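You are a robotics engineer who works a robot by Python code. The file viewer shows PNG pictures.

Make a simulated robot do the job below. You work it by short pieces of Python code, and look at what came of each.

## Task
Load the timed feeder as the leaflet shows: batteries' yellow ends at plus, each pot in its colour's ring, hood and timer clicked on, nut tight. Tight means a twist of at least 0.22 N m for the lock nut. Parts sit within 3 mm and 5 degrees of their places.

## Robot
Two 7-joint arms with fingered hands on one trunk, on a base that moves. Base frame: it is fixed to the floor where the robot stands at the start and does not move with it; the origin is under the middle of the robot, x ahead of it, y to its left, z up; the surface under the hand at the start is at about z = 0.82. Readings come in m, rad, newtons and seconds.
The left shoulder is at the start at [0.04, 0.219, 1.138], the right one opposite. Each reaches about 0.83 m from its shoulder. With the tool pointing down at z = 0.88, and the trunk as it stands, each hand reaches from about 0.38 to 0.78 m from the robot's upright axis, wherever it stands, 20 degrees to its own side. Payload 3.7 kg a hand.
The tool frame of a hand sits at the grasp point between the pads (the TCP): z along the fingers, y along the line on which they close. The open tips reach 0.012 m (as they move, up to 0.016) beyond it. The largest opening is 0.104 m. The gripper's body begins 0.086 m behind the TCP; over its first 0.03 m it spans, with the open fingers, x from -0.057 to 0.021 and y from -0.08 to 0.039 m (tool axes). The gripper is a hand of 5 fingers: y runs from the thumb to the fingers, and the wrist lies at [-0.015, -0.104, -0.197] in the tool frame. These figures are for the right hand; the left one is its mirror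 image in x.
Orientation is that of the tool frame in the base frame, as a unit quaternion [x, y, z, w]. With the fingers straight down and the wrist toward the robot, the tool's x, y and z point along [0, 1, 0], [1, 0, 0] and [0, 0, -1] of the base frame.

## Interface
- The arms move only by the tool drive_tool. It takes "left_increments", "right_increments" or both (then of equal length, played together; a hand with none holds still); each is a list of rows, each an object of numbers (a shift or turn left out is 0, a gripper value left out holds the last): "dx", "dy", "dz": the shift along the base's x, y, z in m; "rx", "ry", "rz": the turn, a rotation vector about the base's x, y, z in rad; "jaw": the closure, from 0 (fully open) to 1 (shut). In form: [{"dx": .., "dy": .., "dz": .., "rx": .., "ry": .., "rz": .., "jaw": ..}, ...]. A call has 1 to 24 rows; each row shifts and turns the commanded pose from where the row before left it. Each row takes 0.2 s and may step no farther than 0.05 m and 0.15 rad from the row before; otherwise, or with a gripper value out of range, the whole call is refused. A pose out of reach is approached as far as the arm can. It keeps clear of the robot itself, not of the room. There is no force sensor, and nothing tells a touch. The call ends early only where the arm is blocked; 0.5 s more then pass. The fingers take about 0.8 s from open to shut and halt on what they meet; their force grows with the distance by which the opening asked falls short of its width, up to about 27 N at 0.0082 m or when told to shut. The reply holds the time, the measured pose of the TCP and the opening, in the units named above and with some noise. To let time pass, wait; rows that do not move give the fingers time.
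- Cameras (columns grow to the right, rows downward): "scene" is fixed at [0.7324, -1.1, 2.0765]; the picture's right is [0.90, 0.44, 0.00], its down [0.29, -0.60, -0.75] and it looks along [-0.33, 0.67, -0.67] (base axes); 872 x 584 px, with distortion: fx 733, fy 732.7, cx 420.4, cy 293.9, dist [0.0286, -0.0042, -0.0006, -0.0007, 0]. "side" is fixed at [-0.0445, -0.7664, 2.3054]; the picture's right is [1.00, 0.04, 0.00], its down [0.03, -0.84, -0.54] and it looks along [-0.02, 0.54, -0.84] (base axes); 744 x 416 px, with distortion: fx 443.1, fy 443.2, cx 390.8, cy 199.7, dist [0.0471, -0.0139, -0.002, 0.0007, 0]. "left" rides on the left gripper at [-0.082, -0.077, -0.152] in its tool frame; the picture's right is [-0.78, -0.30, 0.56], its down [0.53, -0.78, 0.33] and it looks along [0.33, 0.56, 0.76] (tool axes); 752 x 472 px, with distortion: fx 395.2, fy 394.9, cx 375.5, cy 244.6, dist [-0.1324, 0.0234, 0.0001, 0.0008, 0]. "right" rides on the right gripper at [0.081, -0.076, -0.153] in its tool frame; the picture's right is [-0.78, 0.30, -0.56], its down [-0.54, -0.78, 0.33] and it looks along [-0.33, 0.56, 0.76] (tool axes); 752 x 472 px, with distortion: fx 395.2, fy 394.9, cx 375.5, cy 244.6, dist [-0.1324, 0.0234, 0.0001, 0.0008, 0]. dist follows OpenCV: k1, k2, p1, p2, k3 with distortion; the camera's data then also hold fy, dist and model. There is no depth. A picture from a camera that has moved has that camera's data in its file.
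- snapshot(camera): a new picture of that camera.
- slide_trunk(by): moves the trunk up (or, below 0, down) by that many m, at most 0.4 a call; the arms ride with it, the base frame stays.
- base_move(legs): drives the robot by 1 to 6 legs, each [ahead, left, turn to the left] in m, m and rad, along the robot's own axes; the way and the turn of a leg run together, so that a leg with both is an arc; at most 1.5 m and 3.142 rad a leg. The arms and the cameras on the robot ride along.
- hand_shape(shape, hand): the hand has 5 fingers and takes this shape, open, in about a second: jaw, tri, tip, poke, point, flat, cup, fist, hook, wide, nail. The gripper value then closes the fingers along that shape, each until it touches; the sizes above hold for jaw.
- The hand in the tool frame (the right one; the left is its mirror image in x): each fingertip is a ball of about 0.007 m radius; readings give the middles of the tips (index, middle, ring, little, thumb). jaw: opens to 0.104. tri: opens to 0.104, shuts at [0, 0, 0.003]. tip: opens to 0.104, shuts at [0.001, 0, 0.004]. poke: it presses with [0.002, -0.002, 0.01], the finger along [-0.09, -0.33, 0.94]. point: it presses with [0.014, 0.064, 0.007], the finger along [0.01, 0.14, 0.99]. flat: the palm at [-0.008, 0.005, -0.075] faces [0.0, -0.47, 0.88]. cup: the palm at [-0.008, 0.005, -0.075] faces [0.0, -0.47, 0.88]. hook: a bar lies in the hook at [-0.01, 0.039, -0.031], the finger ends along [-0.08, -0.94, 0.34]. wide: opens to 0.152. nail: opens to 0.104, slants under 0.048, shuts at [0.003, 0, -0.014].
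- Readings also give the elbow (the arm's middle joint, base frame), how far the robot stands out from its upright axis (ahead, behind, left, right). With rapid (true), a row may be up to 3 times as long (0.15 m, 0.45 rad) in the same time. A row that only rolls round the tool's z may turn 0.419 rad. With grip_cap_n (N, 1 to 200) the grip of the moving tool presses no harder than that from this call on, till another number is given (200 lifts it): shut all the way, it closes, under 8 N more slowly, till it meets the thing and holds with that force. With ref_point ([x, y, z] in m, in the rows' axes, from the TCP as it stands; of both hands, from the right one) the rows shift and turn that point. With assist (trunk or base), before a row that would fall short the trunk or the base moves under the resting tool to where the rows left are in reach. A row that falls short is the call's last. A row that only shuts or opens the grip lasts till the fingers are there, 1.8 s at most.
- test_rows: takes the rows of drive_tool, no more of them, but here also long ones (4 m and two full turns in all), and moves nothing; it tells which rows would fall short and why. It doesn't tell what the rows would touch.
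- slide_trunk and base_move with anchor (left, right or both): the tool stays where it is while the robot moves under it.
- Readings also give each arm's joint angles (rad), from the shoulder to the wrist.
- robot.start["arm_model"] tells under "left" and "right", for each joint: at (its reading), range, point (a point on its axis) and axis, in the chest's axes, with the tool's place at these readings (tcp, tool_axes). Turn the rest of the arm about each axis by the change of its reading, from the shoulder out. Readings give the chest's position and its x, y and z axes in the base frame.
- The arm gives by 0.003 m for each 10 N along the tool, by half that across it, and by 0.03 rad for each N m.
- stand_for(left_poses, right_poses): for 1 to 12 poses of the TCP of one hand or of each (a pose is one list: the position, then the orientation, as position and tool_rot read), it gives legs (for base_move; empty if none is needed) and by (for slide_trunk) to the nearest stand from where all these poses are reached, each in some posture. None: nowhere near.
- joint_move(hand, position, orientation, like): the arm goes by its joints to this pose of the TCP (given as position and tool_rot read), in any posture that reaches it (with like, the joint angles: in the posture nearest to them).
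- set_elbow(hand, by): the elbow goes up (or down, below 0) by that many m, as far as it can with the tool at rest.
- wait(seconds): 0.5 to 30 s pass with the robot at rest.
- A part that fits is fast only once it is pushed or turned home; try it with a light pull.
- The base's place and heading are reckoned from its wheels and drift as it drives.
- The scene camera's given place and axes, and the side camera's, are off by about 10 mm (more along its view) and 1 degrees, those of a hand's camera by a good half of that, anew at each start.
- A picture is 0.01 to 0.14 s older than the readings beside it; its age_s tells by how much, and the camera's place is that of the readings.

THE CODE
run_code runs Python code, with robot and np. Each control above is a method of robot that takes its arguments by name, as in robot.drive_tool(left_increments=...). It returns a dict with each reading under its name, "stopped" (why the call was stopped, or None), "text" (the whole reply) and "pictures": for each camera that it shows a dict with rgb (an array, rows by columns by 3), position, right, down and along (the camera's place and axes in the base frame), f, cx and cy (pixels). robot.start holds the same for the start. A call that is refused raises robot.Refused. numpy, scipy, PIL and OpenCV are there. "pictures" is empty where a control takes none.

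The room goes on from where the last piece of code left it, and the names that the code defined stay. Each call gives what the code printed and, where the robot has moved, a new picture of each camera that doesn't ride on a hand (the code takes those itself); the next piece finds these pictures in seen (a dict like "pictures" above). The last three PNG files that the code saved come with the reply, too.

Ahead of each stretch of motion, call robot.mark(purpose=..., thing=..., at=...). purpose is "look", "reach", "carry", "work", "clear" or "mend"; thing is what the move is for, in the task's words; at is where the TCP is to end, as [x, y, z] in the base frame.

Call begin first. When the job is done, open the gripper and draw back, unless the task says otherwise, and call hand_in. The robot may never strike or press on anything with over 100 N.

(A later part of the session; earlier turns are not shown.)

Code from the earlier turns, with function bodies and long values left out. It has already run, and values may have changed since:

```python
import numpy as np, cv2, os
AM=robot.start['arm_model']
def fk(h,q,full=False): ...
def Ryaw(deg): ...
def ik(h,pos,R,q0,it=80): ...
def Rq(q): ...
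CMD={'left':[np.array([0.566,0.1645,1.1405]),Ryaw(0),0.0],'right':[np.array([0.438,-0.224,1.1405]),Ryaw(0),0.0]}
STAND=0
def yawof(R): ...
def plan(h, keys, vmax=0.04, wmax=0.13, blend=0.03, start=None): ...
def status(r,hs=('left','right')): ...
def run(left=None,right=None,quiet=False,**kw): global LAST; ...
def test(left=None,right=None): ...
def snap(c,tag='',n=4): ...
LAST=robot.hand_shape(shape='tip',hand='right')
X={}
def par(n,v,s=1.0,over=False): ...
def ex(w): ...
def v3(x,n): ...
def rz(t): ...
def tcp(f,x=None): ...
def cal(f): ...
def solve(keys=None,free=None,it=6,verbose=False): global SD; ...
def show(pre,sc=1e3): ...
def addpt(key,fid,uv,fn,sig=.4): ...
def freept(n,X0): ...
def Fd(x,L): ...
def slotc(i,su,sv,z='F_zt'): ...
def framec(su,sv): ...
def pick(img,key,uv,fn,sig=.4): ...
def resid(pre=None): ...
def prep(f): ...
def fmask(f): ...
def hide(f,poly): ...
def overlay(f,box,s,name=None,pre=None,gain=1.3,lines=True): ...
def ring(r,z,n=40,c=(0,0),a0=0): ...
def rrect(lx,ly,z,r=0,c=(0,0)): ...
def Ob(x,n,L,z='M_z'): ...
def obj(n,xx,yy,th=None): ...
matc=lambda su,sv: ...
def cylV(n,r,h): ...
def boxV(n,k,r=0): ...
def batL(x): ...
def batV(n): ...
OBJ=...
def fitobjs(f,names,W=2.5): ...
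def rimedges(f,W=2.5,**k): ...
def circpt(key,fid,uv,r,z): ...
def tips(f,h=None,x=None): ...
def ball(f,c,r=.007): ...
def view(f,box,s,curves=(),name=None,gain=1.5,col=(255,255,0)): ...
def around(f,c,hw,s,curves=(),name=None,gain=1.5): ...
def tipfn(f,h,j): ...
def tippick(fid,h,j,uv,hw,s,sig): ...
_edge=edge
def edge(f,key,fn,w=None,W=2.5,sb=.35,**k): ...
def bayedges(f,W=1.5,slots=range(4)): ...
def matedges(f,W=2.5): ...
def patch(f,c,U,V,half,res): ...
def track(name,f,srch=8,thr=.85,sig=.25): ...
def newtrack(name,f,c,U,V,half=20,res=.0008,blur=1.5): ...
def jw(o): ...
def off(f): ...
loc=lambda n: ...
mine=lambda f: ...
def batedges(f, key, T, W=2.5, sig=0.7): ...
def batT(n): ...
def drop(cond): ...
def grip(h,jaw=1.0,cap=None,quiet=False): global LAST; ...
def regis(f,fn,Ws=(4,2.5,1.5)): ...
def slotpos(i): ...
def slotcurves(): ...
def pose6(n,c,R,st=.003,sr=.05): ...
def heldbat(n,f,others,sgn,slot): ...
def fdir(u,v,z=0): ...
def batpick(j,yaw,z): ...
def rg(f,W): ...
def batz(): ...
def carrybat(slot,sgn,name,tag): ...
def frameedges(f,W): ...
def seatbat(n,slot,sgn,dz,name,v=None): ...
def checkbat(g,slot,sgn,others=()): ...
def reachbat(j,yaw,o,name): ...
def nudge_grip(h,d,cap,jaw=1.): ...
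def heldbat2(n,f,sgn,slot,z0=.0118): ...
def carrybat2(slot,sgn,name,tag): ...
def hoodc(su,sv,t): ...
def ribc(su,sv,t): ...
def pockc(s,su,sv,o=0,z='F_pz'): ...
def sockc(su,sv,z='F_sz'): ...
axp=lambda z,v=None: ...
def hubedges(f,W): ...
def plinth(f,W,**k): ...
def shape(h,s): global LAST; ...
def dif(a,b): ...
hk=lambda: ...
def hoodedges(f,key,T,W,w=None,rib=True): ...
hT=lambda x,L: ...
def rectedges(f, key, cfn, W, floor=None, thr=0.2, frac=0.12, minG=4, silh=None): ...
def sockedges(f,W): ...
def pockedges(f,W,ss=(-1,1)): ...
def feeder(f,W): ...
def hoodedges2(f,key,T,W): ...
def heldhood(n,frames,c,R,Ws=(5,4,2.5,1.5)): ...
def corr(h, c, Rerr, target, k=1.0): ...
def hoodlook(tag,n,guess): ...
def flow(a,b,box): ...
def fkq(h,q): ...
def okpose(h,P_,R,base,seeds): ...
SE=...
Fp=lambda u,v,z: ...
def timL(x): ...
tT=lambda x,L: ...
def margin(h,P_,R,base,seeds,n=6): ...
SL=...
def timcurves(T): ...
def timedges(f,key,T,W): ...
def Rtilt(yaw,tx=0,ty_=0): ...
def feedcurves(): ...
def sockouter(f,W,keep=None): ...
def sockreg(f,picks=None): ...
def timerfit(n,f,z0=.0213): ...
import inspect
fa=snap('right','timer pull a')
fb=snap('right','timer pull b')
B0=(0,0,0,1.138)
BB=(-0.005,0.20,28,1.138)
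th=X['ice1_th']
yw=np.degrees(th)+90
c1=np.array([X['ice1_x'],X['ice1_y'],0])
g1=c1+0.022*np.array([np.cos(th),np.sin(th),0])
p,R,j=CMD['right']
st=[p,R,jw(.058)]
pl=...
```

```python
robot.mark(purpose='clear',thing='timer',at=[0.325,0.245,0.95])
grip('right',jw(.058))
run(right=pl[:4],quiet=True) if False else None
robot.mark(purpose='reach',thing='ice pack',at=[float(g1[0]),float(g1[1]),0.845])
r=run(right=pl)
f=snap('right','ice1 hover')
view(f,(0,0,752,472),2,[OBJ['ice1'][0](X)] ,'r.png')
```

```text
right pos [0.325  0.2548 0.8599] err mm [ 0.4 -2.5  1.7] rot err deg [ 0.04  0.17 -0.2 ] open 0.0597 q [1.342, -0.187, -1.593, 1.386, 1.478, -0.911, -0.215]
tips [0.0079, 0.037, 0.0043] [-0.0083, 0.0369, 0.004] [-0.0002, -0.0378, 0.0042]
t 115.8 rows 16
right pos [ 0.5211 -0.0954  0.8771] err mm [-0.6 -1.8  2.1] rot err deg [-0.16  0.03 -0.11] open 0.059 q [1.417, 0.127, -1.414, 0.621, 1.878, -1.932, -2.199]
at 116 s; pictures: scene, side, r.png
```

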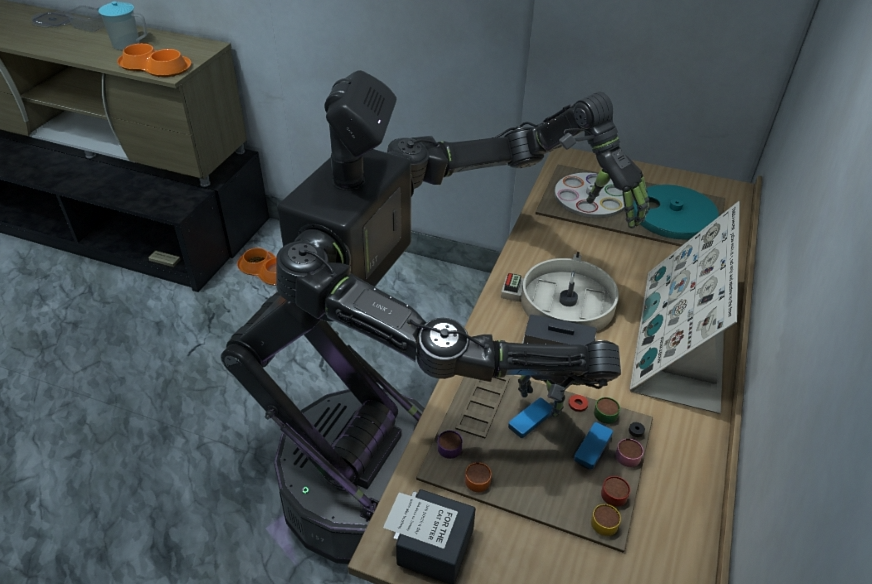

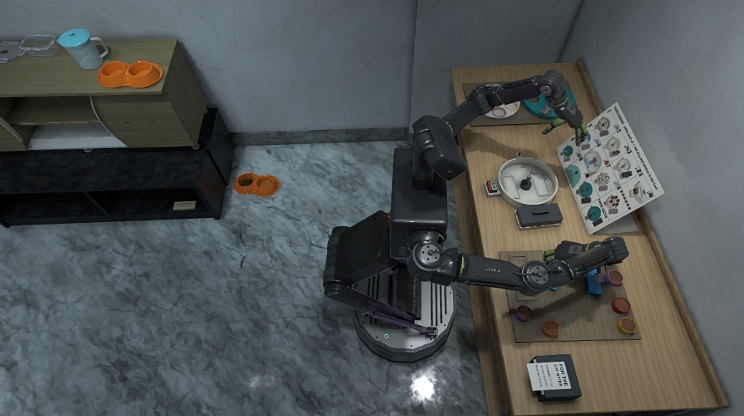

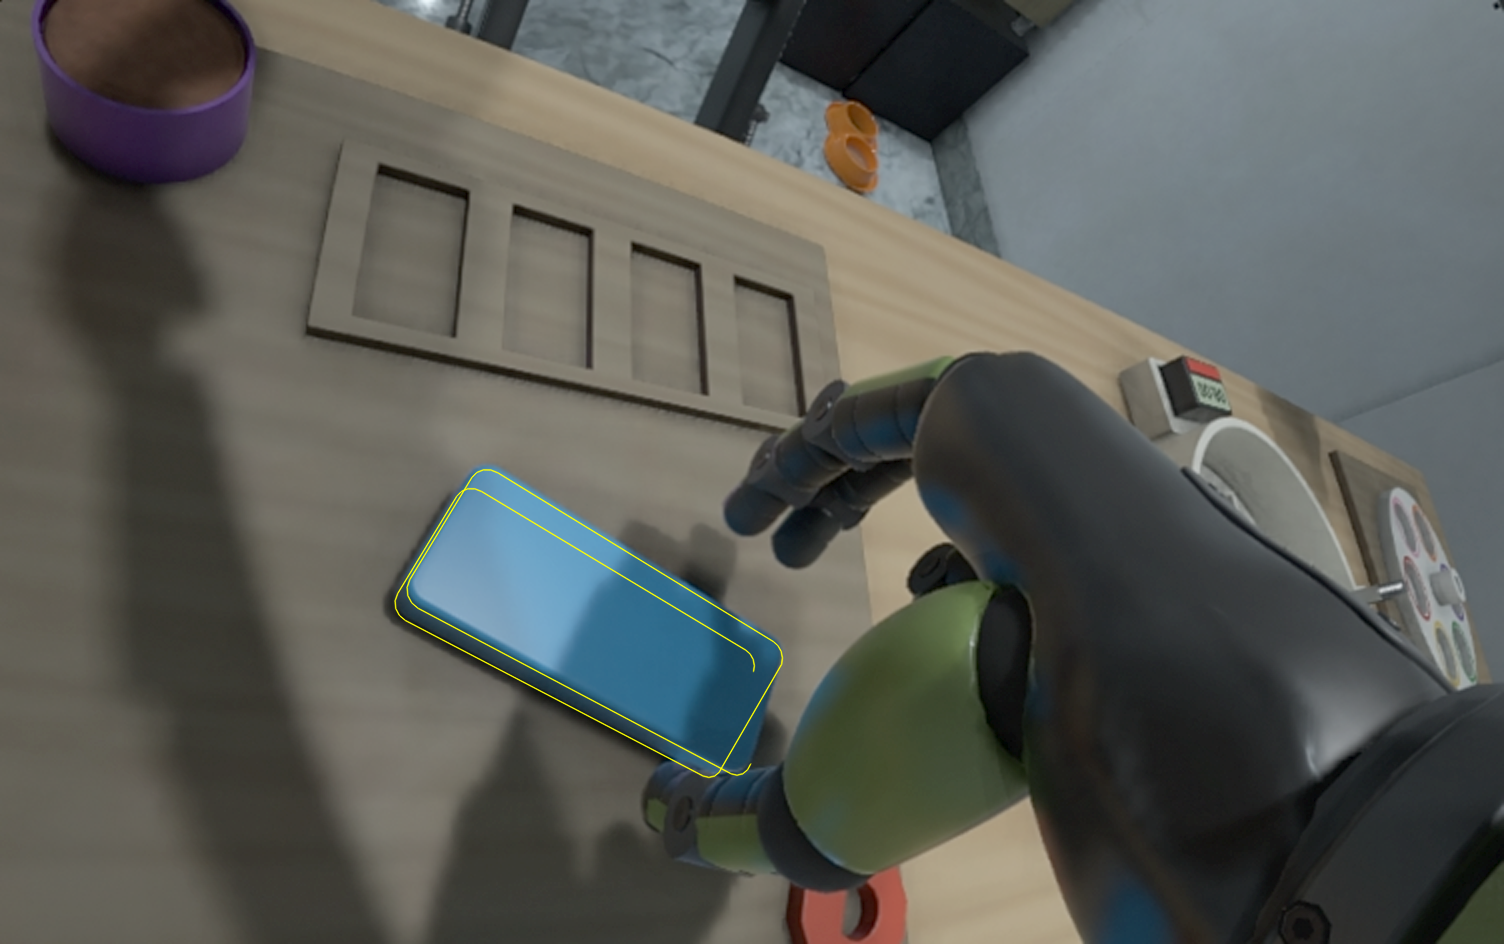

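```python
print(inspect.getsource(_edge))
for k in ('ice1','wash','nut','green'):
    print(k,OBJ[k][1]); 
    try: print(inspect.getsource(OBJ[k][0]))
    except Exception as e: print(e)
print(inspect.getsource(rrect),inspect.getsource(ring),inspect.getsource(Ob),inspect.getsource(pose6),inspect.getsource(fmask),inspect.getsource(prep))
regis(f,lambda f,W:fitobjs(f,['ice1','purple'],W))
overlay(f,(170,210,420,410),5,'a.png')
view(f,(170,210,420,410),5,[],'b.png',gain=1.8)
```

```text
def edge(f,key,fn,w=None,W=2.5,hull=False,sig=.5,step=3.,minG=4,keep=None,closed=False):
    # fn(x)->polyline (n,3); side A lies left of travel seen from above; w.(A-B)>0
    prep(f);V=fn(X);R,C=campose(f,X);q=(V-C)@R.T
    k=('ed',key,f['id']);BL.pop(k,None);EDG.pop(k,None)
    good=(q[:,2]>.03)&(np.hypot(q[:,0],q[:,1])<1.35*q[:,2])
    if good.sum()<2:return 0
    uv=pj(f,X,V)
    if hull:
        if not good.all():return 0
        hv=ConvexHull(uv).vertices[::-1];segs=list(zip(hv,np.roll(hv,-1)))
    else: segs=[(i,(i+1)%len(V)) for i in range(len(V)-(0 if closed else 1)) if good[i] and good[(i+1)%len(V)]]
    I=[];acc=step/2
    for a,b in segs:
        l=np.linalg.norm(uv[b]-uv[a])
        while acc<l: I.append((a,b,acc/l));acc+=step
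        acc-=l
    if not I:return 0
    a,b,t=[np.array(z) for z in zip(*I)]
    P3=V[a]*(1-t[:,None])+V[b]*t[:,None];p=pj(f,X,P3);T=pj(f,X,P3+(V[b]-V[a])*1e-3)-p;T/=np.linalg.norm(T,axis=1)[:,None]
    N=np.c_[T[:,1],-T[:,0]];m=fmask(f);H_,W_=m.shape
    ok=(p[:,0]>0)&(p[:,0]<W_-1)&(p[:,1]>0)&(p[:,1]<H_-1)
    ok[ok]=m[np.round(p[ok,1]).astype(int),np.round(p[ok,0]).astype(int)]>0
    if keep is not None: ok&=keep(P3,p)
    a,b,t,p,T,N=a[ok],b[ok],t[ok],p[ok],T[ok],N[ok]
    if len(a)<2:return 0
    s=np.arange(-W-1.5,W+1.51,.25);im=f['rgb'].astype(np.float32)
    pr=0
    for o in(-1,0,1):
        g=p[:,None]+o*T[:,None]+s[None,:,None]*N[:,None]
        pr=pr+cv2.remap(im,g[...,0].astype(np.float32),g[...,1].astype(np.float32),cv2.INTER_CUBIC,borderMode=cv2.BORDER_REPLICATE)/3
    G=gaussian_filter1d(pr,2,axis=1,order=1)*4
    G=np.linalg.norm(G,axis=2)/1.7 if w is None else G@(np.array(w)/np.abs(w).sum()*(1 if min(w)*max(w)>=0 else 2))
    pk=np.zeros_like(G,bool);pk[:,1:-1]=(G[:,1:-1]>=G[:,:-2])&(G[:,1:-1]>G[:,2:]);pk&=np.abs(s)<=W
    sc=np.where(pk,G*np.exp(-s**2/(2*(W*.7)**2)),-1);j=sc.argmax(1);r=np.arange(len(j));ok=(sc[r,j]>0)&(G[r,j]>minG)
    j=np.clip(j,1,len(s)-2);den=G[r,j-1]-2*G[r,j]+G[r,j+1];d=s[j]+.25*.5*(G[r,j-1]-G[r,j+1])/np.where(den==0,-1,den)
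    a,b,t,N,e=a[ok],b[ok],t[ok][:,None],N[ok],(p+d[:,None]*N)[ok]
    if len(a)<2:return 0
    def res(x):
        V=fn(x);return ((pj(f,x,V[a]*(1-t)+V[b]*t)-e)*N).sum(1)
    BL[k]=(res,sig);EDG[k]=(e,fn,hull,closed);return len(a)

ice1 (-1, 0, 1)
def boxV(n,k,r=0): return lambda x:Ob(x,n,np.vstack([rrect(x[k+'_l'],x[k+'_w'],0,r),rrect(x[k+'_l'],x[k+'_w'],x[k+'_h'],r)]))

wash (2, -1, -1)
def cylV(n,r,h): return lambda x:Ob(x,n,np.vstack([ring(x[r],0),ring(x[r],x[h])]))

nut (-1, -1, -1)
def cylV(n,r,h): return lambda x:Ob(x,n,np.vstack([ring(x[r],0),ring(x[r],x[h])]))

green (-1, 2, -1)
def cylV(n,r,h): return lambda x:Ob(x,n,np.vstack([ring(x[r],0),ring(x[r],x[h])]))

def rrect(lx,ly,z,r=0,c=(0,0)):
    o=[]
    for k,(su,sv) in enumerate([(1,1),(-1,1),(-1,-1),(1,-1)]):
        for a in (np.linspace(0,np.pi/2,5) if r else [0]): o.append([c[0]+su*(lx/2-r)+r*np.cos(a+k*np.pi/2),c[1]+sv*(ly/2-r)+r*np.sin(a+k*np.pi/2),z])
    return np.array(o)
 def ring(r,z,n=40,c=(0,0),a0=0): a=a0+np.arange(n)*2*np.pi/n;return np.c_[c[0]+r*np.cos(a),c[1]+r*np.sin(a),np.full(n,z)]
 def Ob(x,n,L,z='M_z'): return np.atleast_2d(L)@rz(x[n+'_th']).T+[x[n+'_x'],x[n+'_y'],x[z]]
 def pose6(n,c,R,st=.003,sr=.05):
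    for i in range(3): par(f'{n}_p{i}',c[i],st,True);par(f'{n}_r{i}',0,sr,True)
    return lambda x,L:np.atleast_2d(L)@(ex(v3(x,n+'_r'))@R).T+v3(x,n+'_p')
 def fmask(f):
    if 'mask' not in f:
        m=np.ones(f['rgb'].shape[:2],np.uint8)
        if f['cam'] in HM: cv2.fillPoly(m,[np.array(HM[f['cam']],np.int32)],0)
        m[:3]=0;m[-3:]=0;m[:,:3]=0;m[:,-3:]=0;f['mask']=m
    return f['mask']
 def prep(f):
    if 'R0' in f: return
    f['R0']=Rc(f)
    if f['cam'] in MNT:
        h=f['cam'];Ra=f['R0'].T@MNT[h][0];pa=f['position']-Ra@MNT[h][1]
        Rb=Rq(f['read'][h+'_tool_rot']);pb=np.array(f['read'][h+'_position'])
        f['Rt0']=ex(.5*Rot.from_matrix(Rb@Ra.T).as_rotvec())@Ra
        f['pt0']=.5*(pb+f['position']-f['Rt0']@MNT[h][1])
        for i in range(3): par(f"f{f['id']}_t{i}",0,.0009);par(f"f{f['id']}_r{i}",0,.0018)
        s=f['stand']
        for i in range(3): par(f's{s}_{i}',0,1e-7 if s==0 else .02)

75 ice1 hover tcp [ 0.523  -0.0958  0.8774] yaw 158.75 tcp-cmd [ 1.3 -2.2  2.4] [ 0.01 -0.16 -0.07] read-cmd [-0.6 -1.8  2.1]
at 116 s; pictures: a.png, b.png
```

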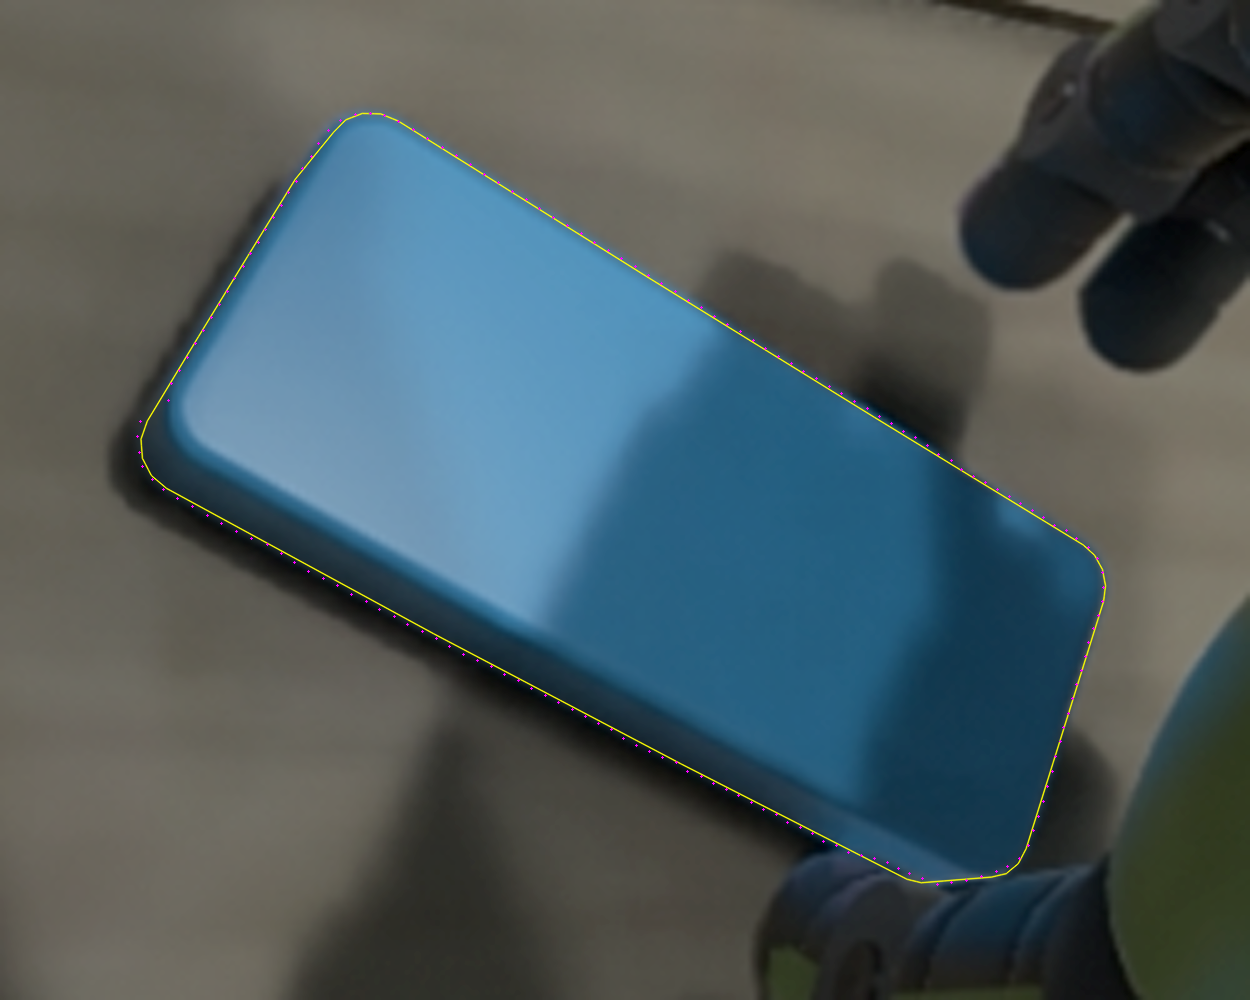

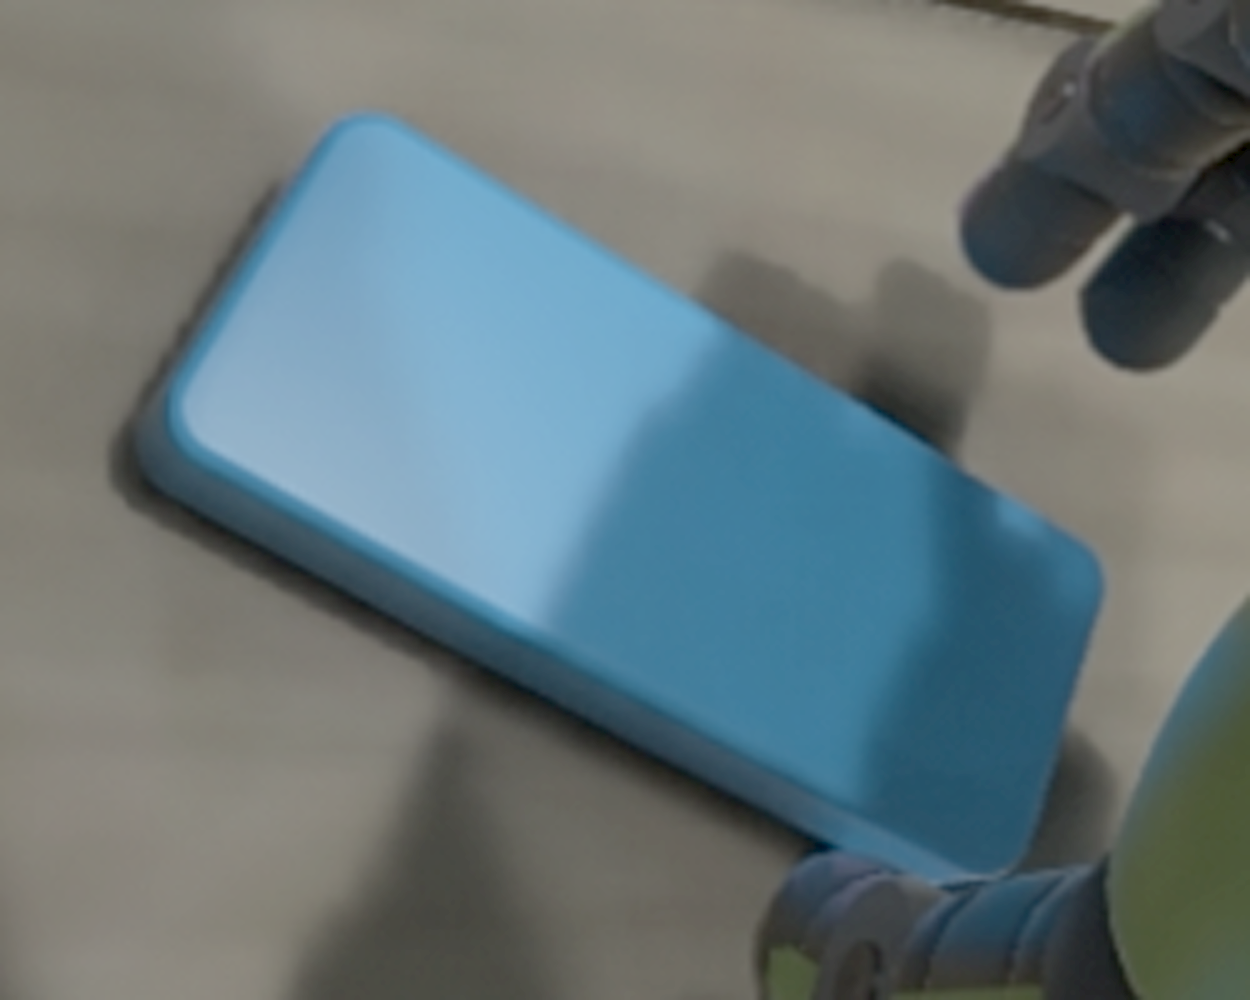

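```python
o=np.array([1.3,-2.2,2.3])*1e-3
tg=np.array([g1[0],g1[1],0.8451])-o
r=run(right=plan('right',[(tg,yw,None,.016)]))
grip('right',1.0,15)
f=snap('right','ice1 gripped')
view(f,(0,0,752,472),2,[OBJ['ice1'][0](X)] ,'r.png')
print(tips(f))
```

```text
t 117.0 rows 4
right pos [ 0.5214 -0.0921  0.8442] err mm [ 1.  -0.7  1.4] rot err deg [-0.06  0.09 -0.18] open 0.059 q [1.367, 0.091, -1.421, 0.55, 1.841, -1.897, -2.257]
right pos [ 0.5214 -0.0922  0.8445] err mm [ 1.  -0.8  1.7] rot err deg [-0.06  0.09 -0.02] open 0.0346 q [1.368, 0.091, -1.421, 0.552, 1.841, -1.897, -2.257]
tips [0.0089, 0.024, 0.0037] [-0.0081, 0.0241, 0.0042] [0.0004, -0.0289, 0.0023]
[[ 0.496  -0.092   0.8416]
 [ 0.5021 -0.0761  0.841 ]
 [ 0.5377 -0.0718  0.9059]
 [ 0.5423 -0.061   0.9103]
 [ 0.5484 -0.1032  0.8428]]
at 119 s; pictures: scene, side, r.png
```

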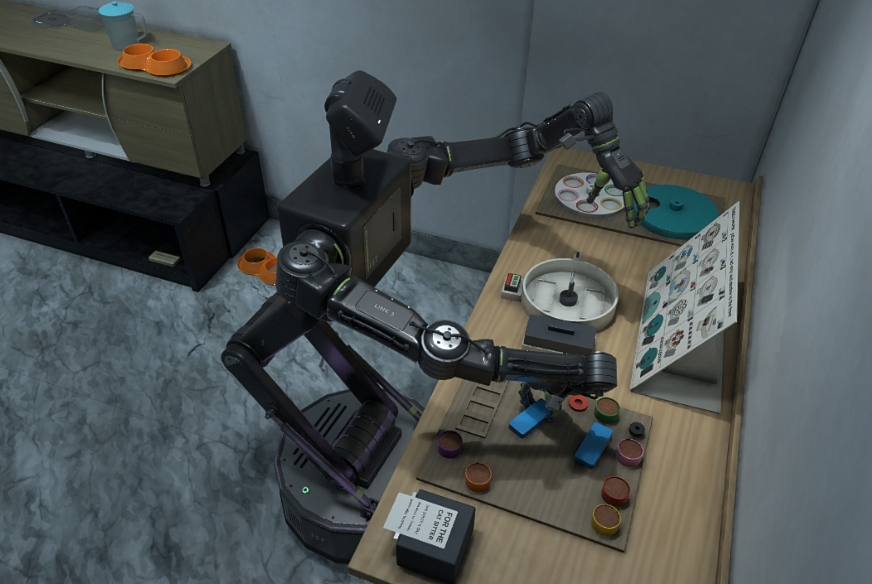

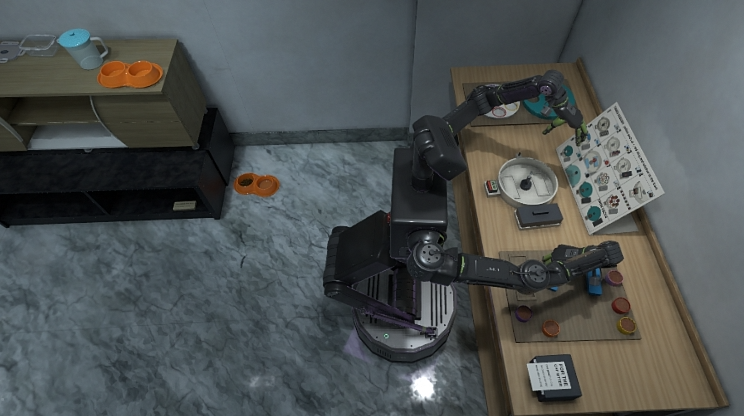

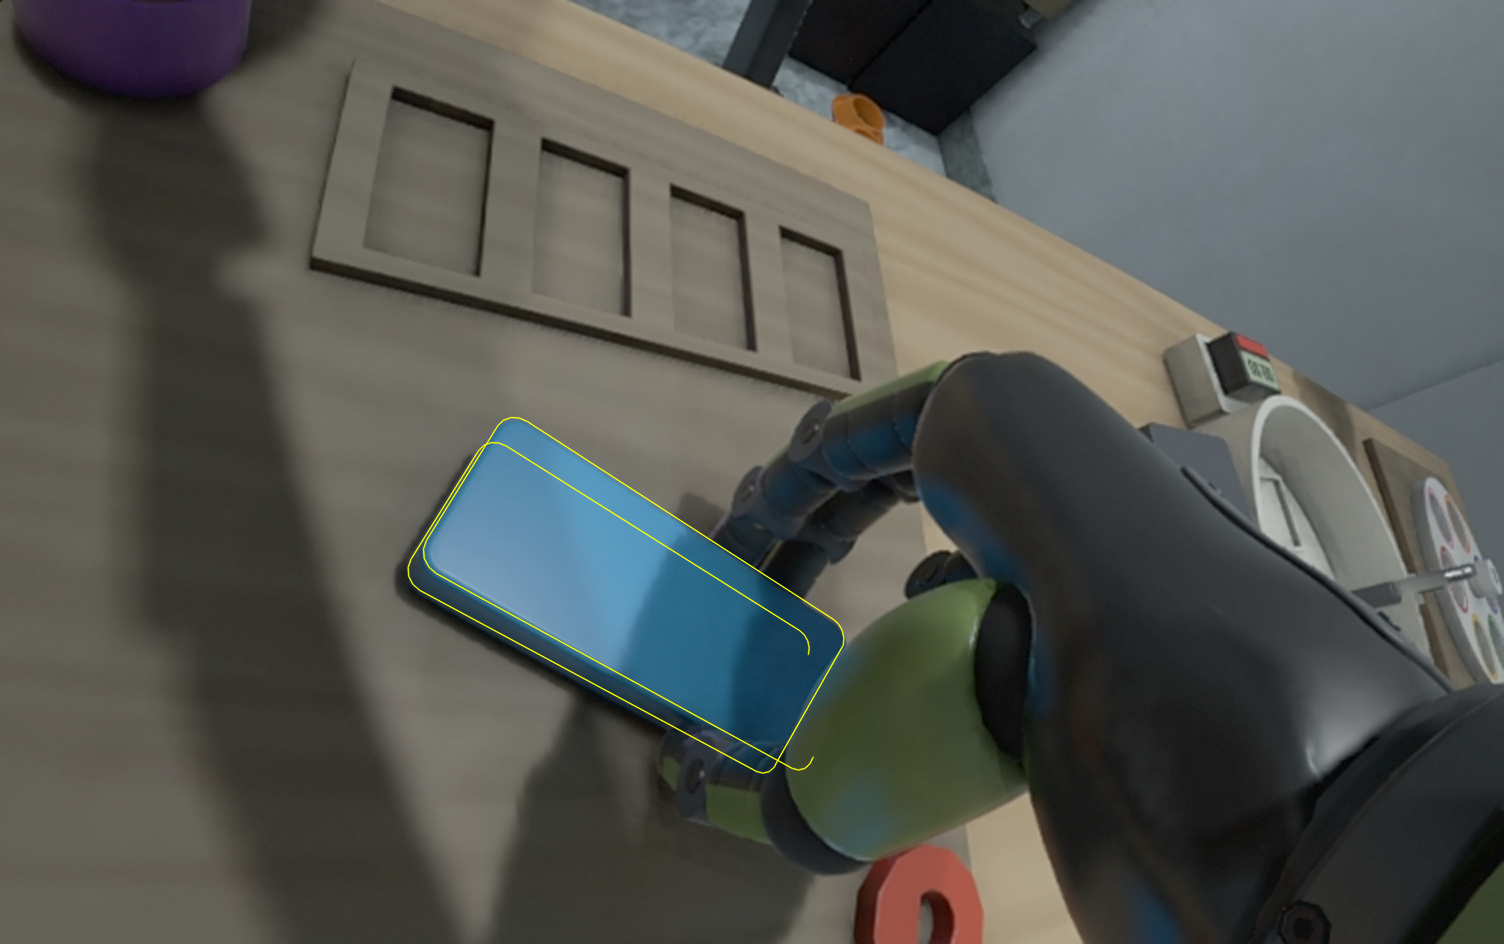

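```python
def heldfit(f,name,c,R,Lfn,w,Ws=(4,2.5,1.5),st=.003,sr=.05,quiet=False,**k):
    # silhouette fit of a held convex part; Lfn(x)->local points
    n=f"H{name}{f['id']}";T=pose6(n,c,R,st,sr)
    for W in Ws:
        edge(f,n,lambda x:T(x,Lfn(x)),w,W,hull=True,sig=.6,**k);solve([('ed',n,f['id'])],lambda m:m.startswith(n+'_'),4)
    cc=v3(X,n+'_p');RR=ex(v3(X,n+'_r'))@R;pt,Rt=tcp(f)
    if not quiet: print(name,'world',cc,'rot change deg',np.round(np.degrees(v3(X,n+'_r')),2),'in tool',np.round(Rt.T@(cc-pt)*1e3,1),'sd',np.round([SD[f'{n}_p{i}']*1e3 for i in range(3)],2),np.round([np.degrees(SD[f'{n}_r{i}']) for i in range(3)],2))
    return cc,RR
def rbox(l,w,h,r,e):
    o=[]
    for a in np.radians([0,30,60,90]):
        d=e*(1-np.sin(a));z=e*(1-np.cos(a))
        o+= [rrect(l-2*d,w-2*d,z,r-d),rrect(l-2*d,w-2*d,h-z,r-d)]
    return np.vstack(o)
f76=f
regis(f,lambda f,W:fitobjs(f,['ice1'],W))
pt,Rt=tcp(f)
ICE_L=lambda x:np.vstack([rrect(x['ice_l'],x['ice_w'],0,.006),rrect(x['ice_l'],x['ice_w'],x['ice_h'],.006)])
c=np.array([X['ice1_x'],X['ice1_y'],X['M_z']]);Rr=rz(X['ice1_th'])
HELD={'right':(Rt.T@(c-pt),Rt.T@Rr)};print(HELD)
p,R,j=CMD['right']
pl=plan('right',[(p+[0,0,.02],None,None,.015),((0.515,-0.125,0.95),161,None,.035)])
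test(right=pl)
print(OBJ['ice1'][0].__closure__[1].cell_contents,[c.cell_contents for c in OBJ['ice1'][0].__closure__])
```

```text
76 ice1 gripped tcp [ 0.5205 -0.0926  0.8444] yaw 158.81 tcp-cmd [ 0.1 -1.2  1.6] [-0.05  0.13 -0.01] read-cmd [ 1.  -0.8  1.7]
{'right': (array([ 0.0225, -0.0015,  0.0138]), array([[-1.    ,  0.0002,  0.0016],
       [ 0.0003,  1.    ,  0.0018],
       [-0.0016,  0.0018, -1.    ]]))}
6 rows: every row is in reach
right fingertips at the last pose, as now bent (base frame): [[0.49, -0.127, 0.947], [0.496, -0.11, 0.947], [0.53, -0.105, 1.011], [0.535, -0.095, 1.017], [0.542, -0.135, 0.948]]
ice1 ['ice', 'ice1', 0.005]
at 119 s; pictures: scene, side
```

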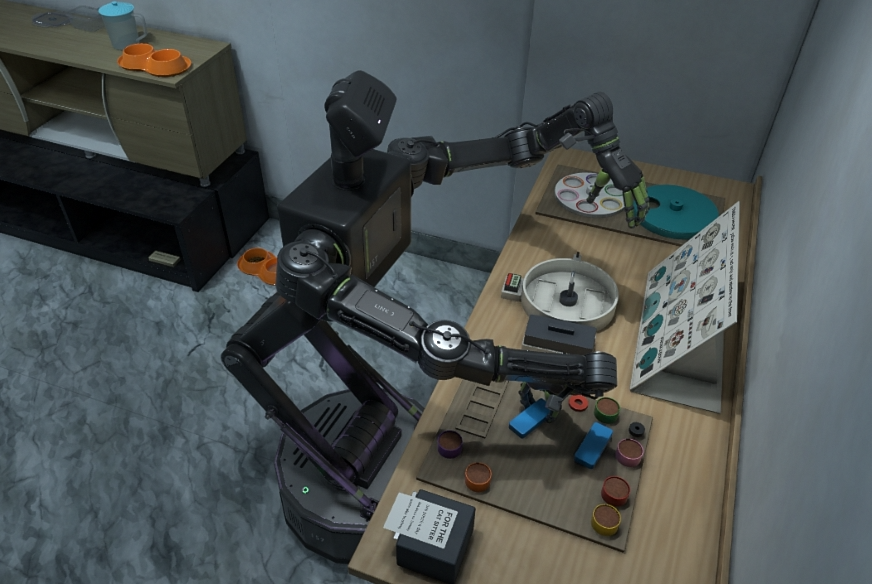

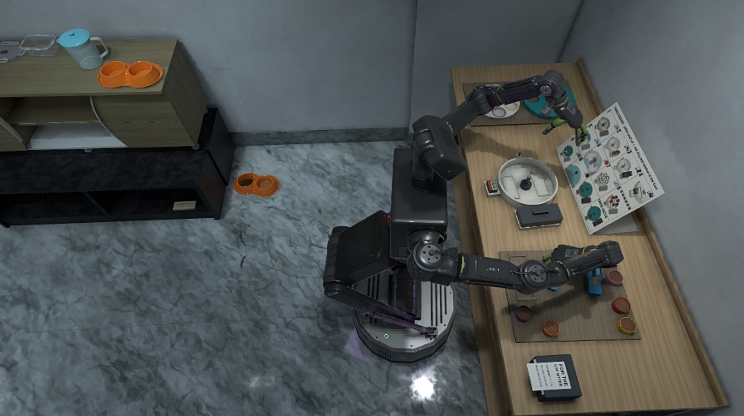

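```python
ICE_L=lambda x:np.vstack([rrect(x['ice_l'],x['ice_w'],0,.005),rrect(x['ice_l'],x['ice_w'],x['ice_h'],.005)])
robot.mark(purpose='carry',thing='ice pack',at=[0.521,0.313,0.842])
r=run(right=pl)
f=snap('right','ice1 lifted')
def held(f,h='right'):
    pt,Rt=tcp(f);return pt+Rt@HELD[h][0],Rt@HELD[h][1]
c,Rr=held(f)
print(flow(f76,f,(195,200,340,340)))
heldfit(f,'ice',c,Rr,ICE_L,(-1,0,1))
overlay(f,(0,0,752,472),2,'r.png')
```

```text
t 120.5 rows 6
right pos [ 0.5133 -0.1246  0.9515] err mm [-1.7  0.4  1.5] rot err deg [-0.04  0.25  0.04] open 0.0345 q [1.564, 0.243, -1.496, 0.771, 2.046, -2.016, -2.147]
(array([-1.3424,  0.4072], dtype=float32), 0.746)
ice world [ 0.5085 -0.147   0.9374] rot change deg [ 1.75 -0.1  -0.4 ] in tool [22.6 -1.8 14.7] sd [0.52 0.33 1.09] [0.98 2.53 0.21]
at 121 s; pictures: scene, side, r.png
```

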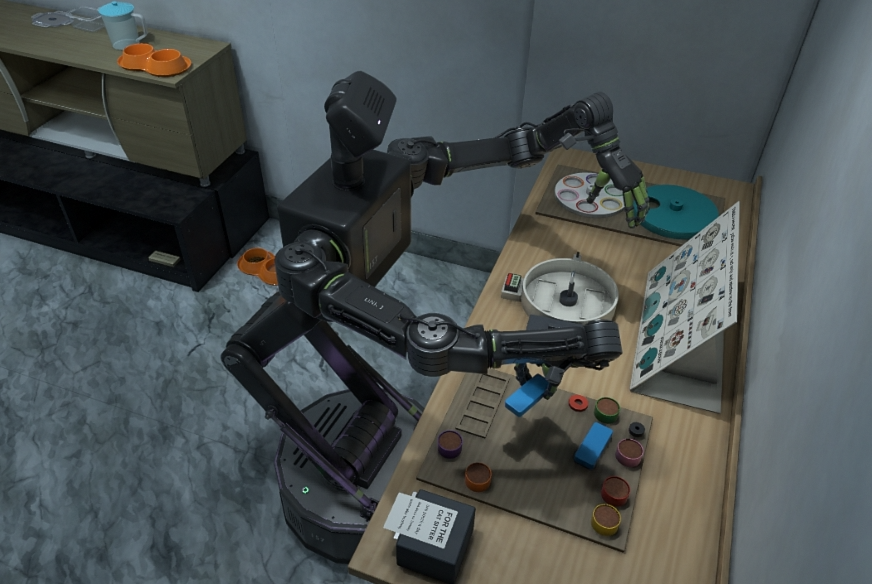

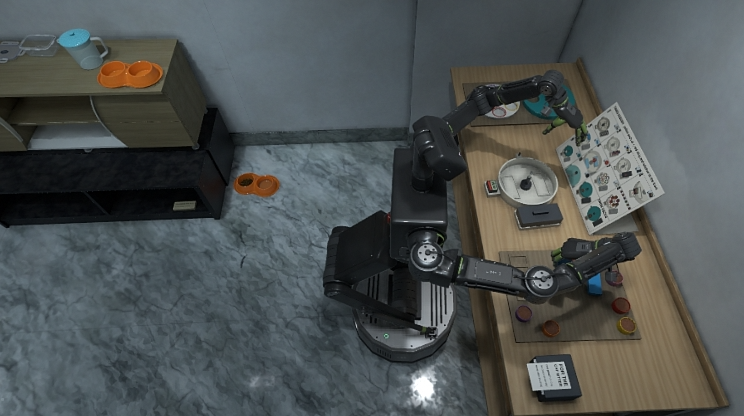

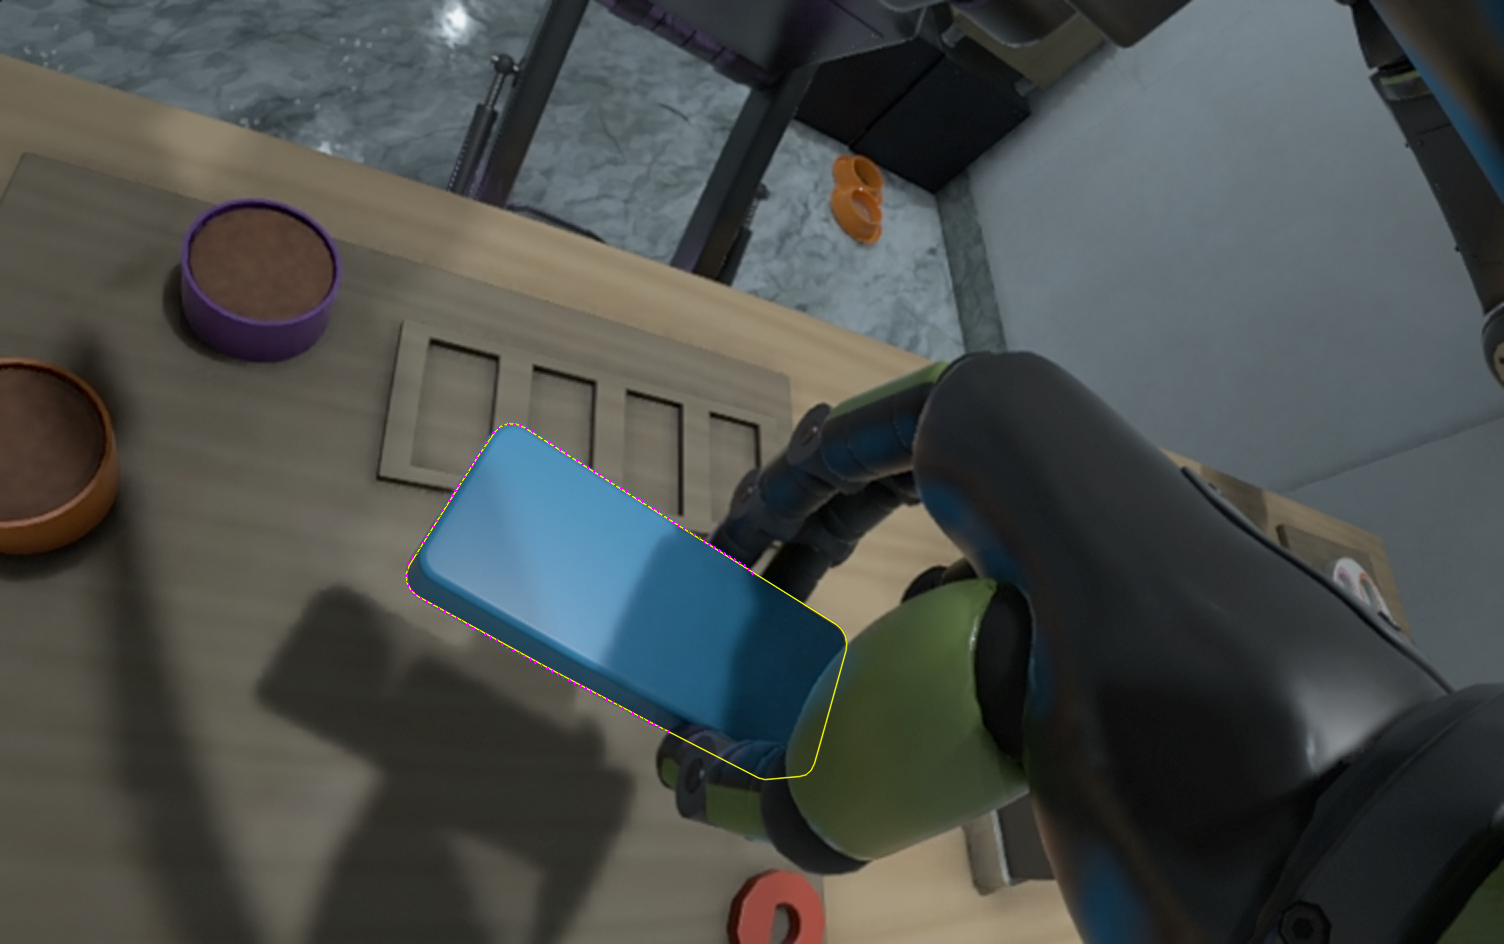

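```python
f77=f
before=dict(LAST)
r=robot.base_move(legs=[[-0.005,0.2,0],[0,0,0.49]]);LAST=r
print(r['text'])
```

```text
t: 123.5
left_position: [0.3084, 0.7131, 1.1118]
left_tool_rot: [0.664, 0.748, 0.0, 0.002]
left_opening: 0.1038
left_shape: jaw
left_fingertips: [[-0.0053, 0.0581, 0.0032], [0.0114, 0.0587, 0.0041], [0.0283, 0.0593, 0.0006], [0.0433, 0.0568, -0.0186], [-0.0006, -0.059, 0.0019]]
left_joint angles: [1.353, 0.897, -0.637, 1.665, 1.306, -1.703, 0.199]
left_elbow: [-0.0135, 0.7263, 1.1087]
right_position: [0.5055, 0.3455, 0.9517]
right_tool_rot: [0.765, -0.643, 0.001, 0.003]
right_opening: 0.0344
right_shape: tri
right_fingertips: [[0.0082, 0.0231, 0.0038], [-0.0088, 0.0233, 0.0037], [-0.0245, -0.0039, -0.0659], [-0.0377, -0.0051, -0.0706], [0.0004, -0.0289, 0.0023]]
right_joint angles: [1.564, 0.244, -1.496, 0.775, 2.044, -2.016, -2.143]
right_elbow: [0.4377, 0.1312, 1.142]
trunk travel left (down, up): [-0.376, 0.096]
robot x, y, heading: [-0.0067, 0.2065, 0.502]
stands out: [0.68, 0.358, 0.539, 0.341]
chest position: [-0.0028, 0.2079, 1.1376]
chest axes: [[0.8751, 0.484, -0.0026], [-0.484, 0.8751, -0.002], [0.0013, 0.003, 1.0]]
at 124 s; pictures: scene, side
```

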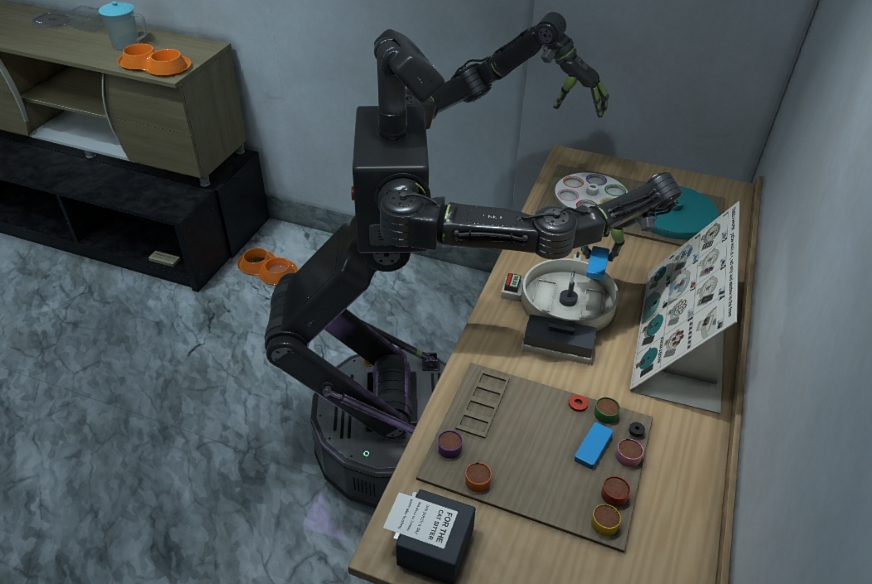

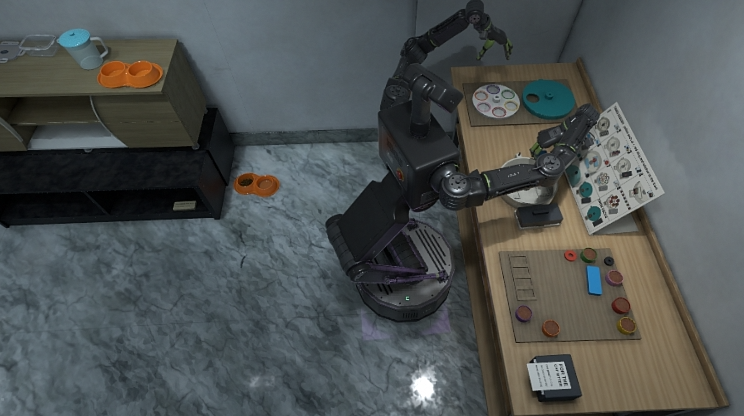

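```python
def restand(before,after):
    global STAND
    STAND+=1
    d=np.mean([yawof(Rq(after[h+'_tool_rot'])@Rq(before[h+'_tool_rot']).T@Ryaw(0)) for h in('left','right')]);D=rz(np.radians(d))
    t=np.mean([np.array(after[h+'_position'])-D@np.array(before[h+'_position']) for h in('left','right')],0);t[2]=0
    for h in CMD: CMD[h]=[D@CMD[h][0]+t,D@CMD[h][1],CMD[h][2]]
    for i in range(3): par(f's{STAND}_{i}',X[f's{STAND-1}_{i}'],.02)
    print(d,t);status(after)
restand(before,r)
f=snap('right','over bowl B');fl=snap('left','over carousel B')
a=view(f,(0,0,752,472),2,feedcurves(),'r.png')
view(fl,(0,0,752,472),2,feedcurves(),'l.png')
```

```text
28.92665004193491 [-0.0048  0.2054  0.    ]
left pos [0.3084 0.7131 1.1118] err mm [-1.7  2.4  1.8] rot err deg [-0.15 -0.17 -0.12] open 0.1038 q [1.353, 0.897, -0.637, 1.665, 1.306, -1.703, 0.199]
right pos [0.5055 0.3455 0.9517] err mm [-0.9  0.4  1.7] rot err deg [-0.34  0.13 -0.02] open 0.0344 q [1.564, 0.244, -1.496, 0.775, 2.044, -2.016, -2.143]
at 124 s; pictures: r.png, l.png
```

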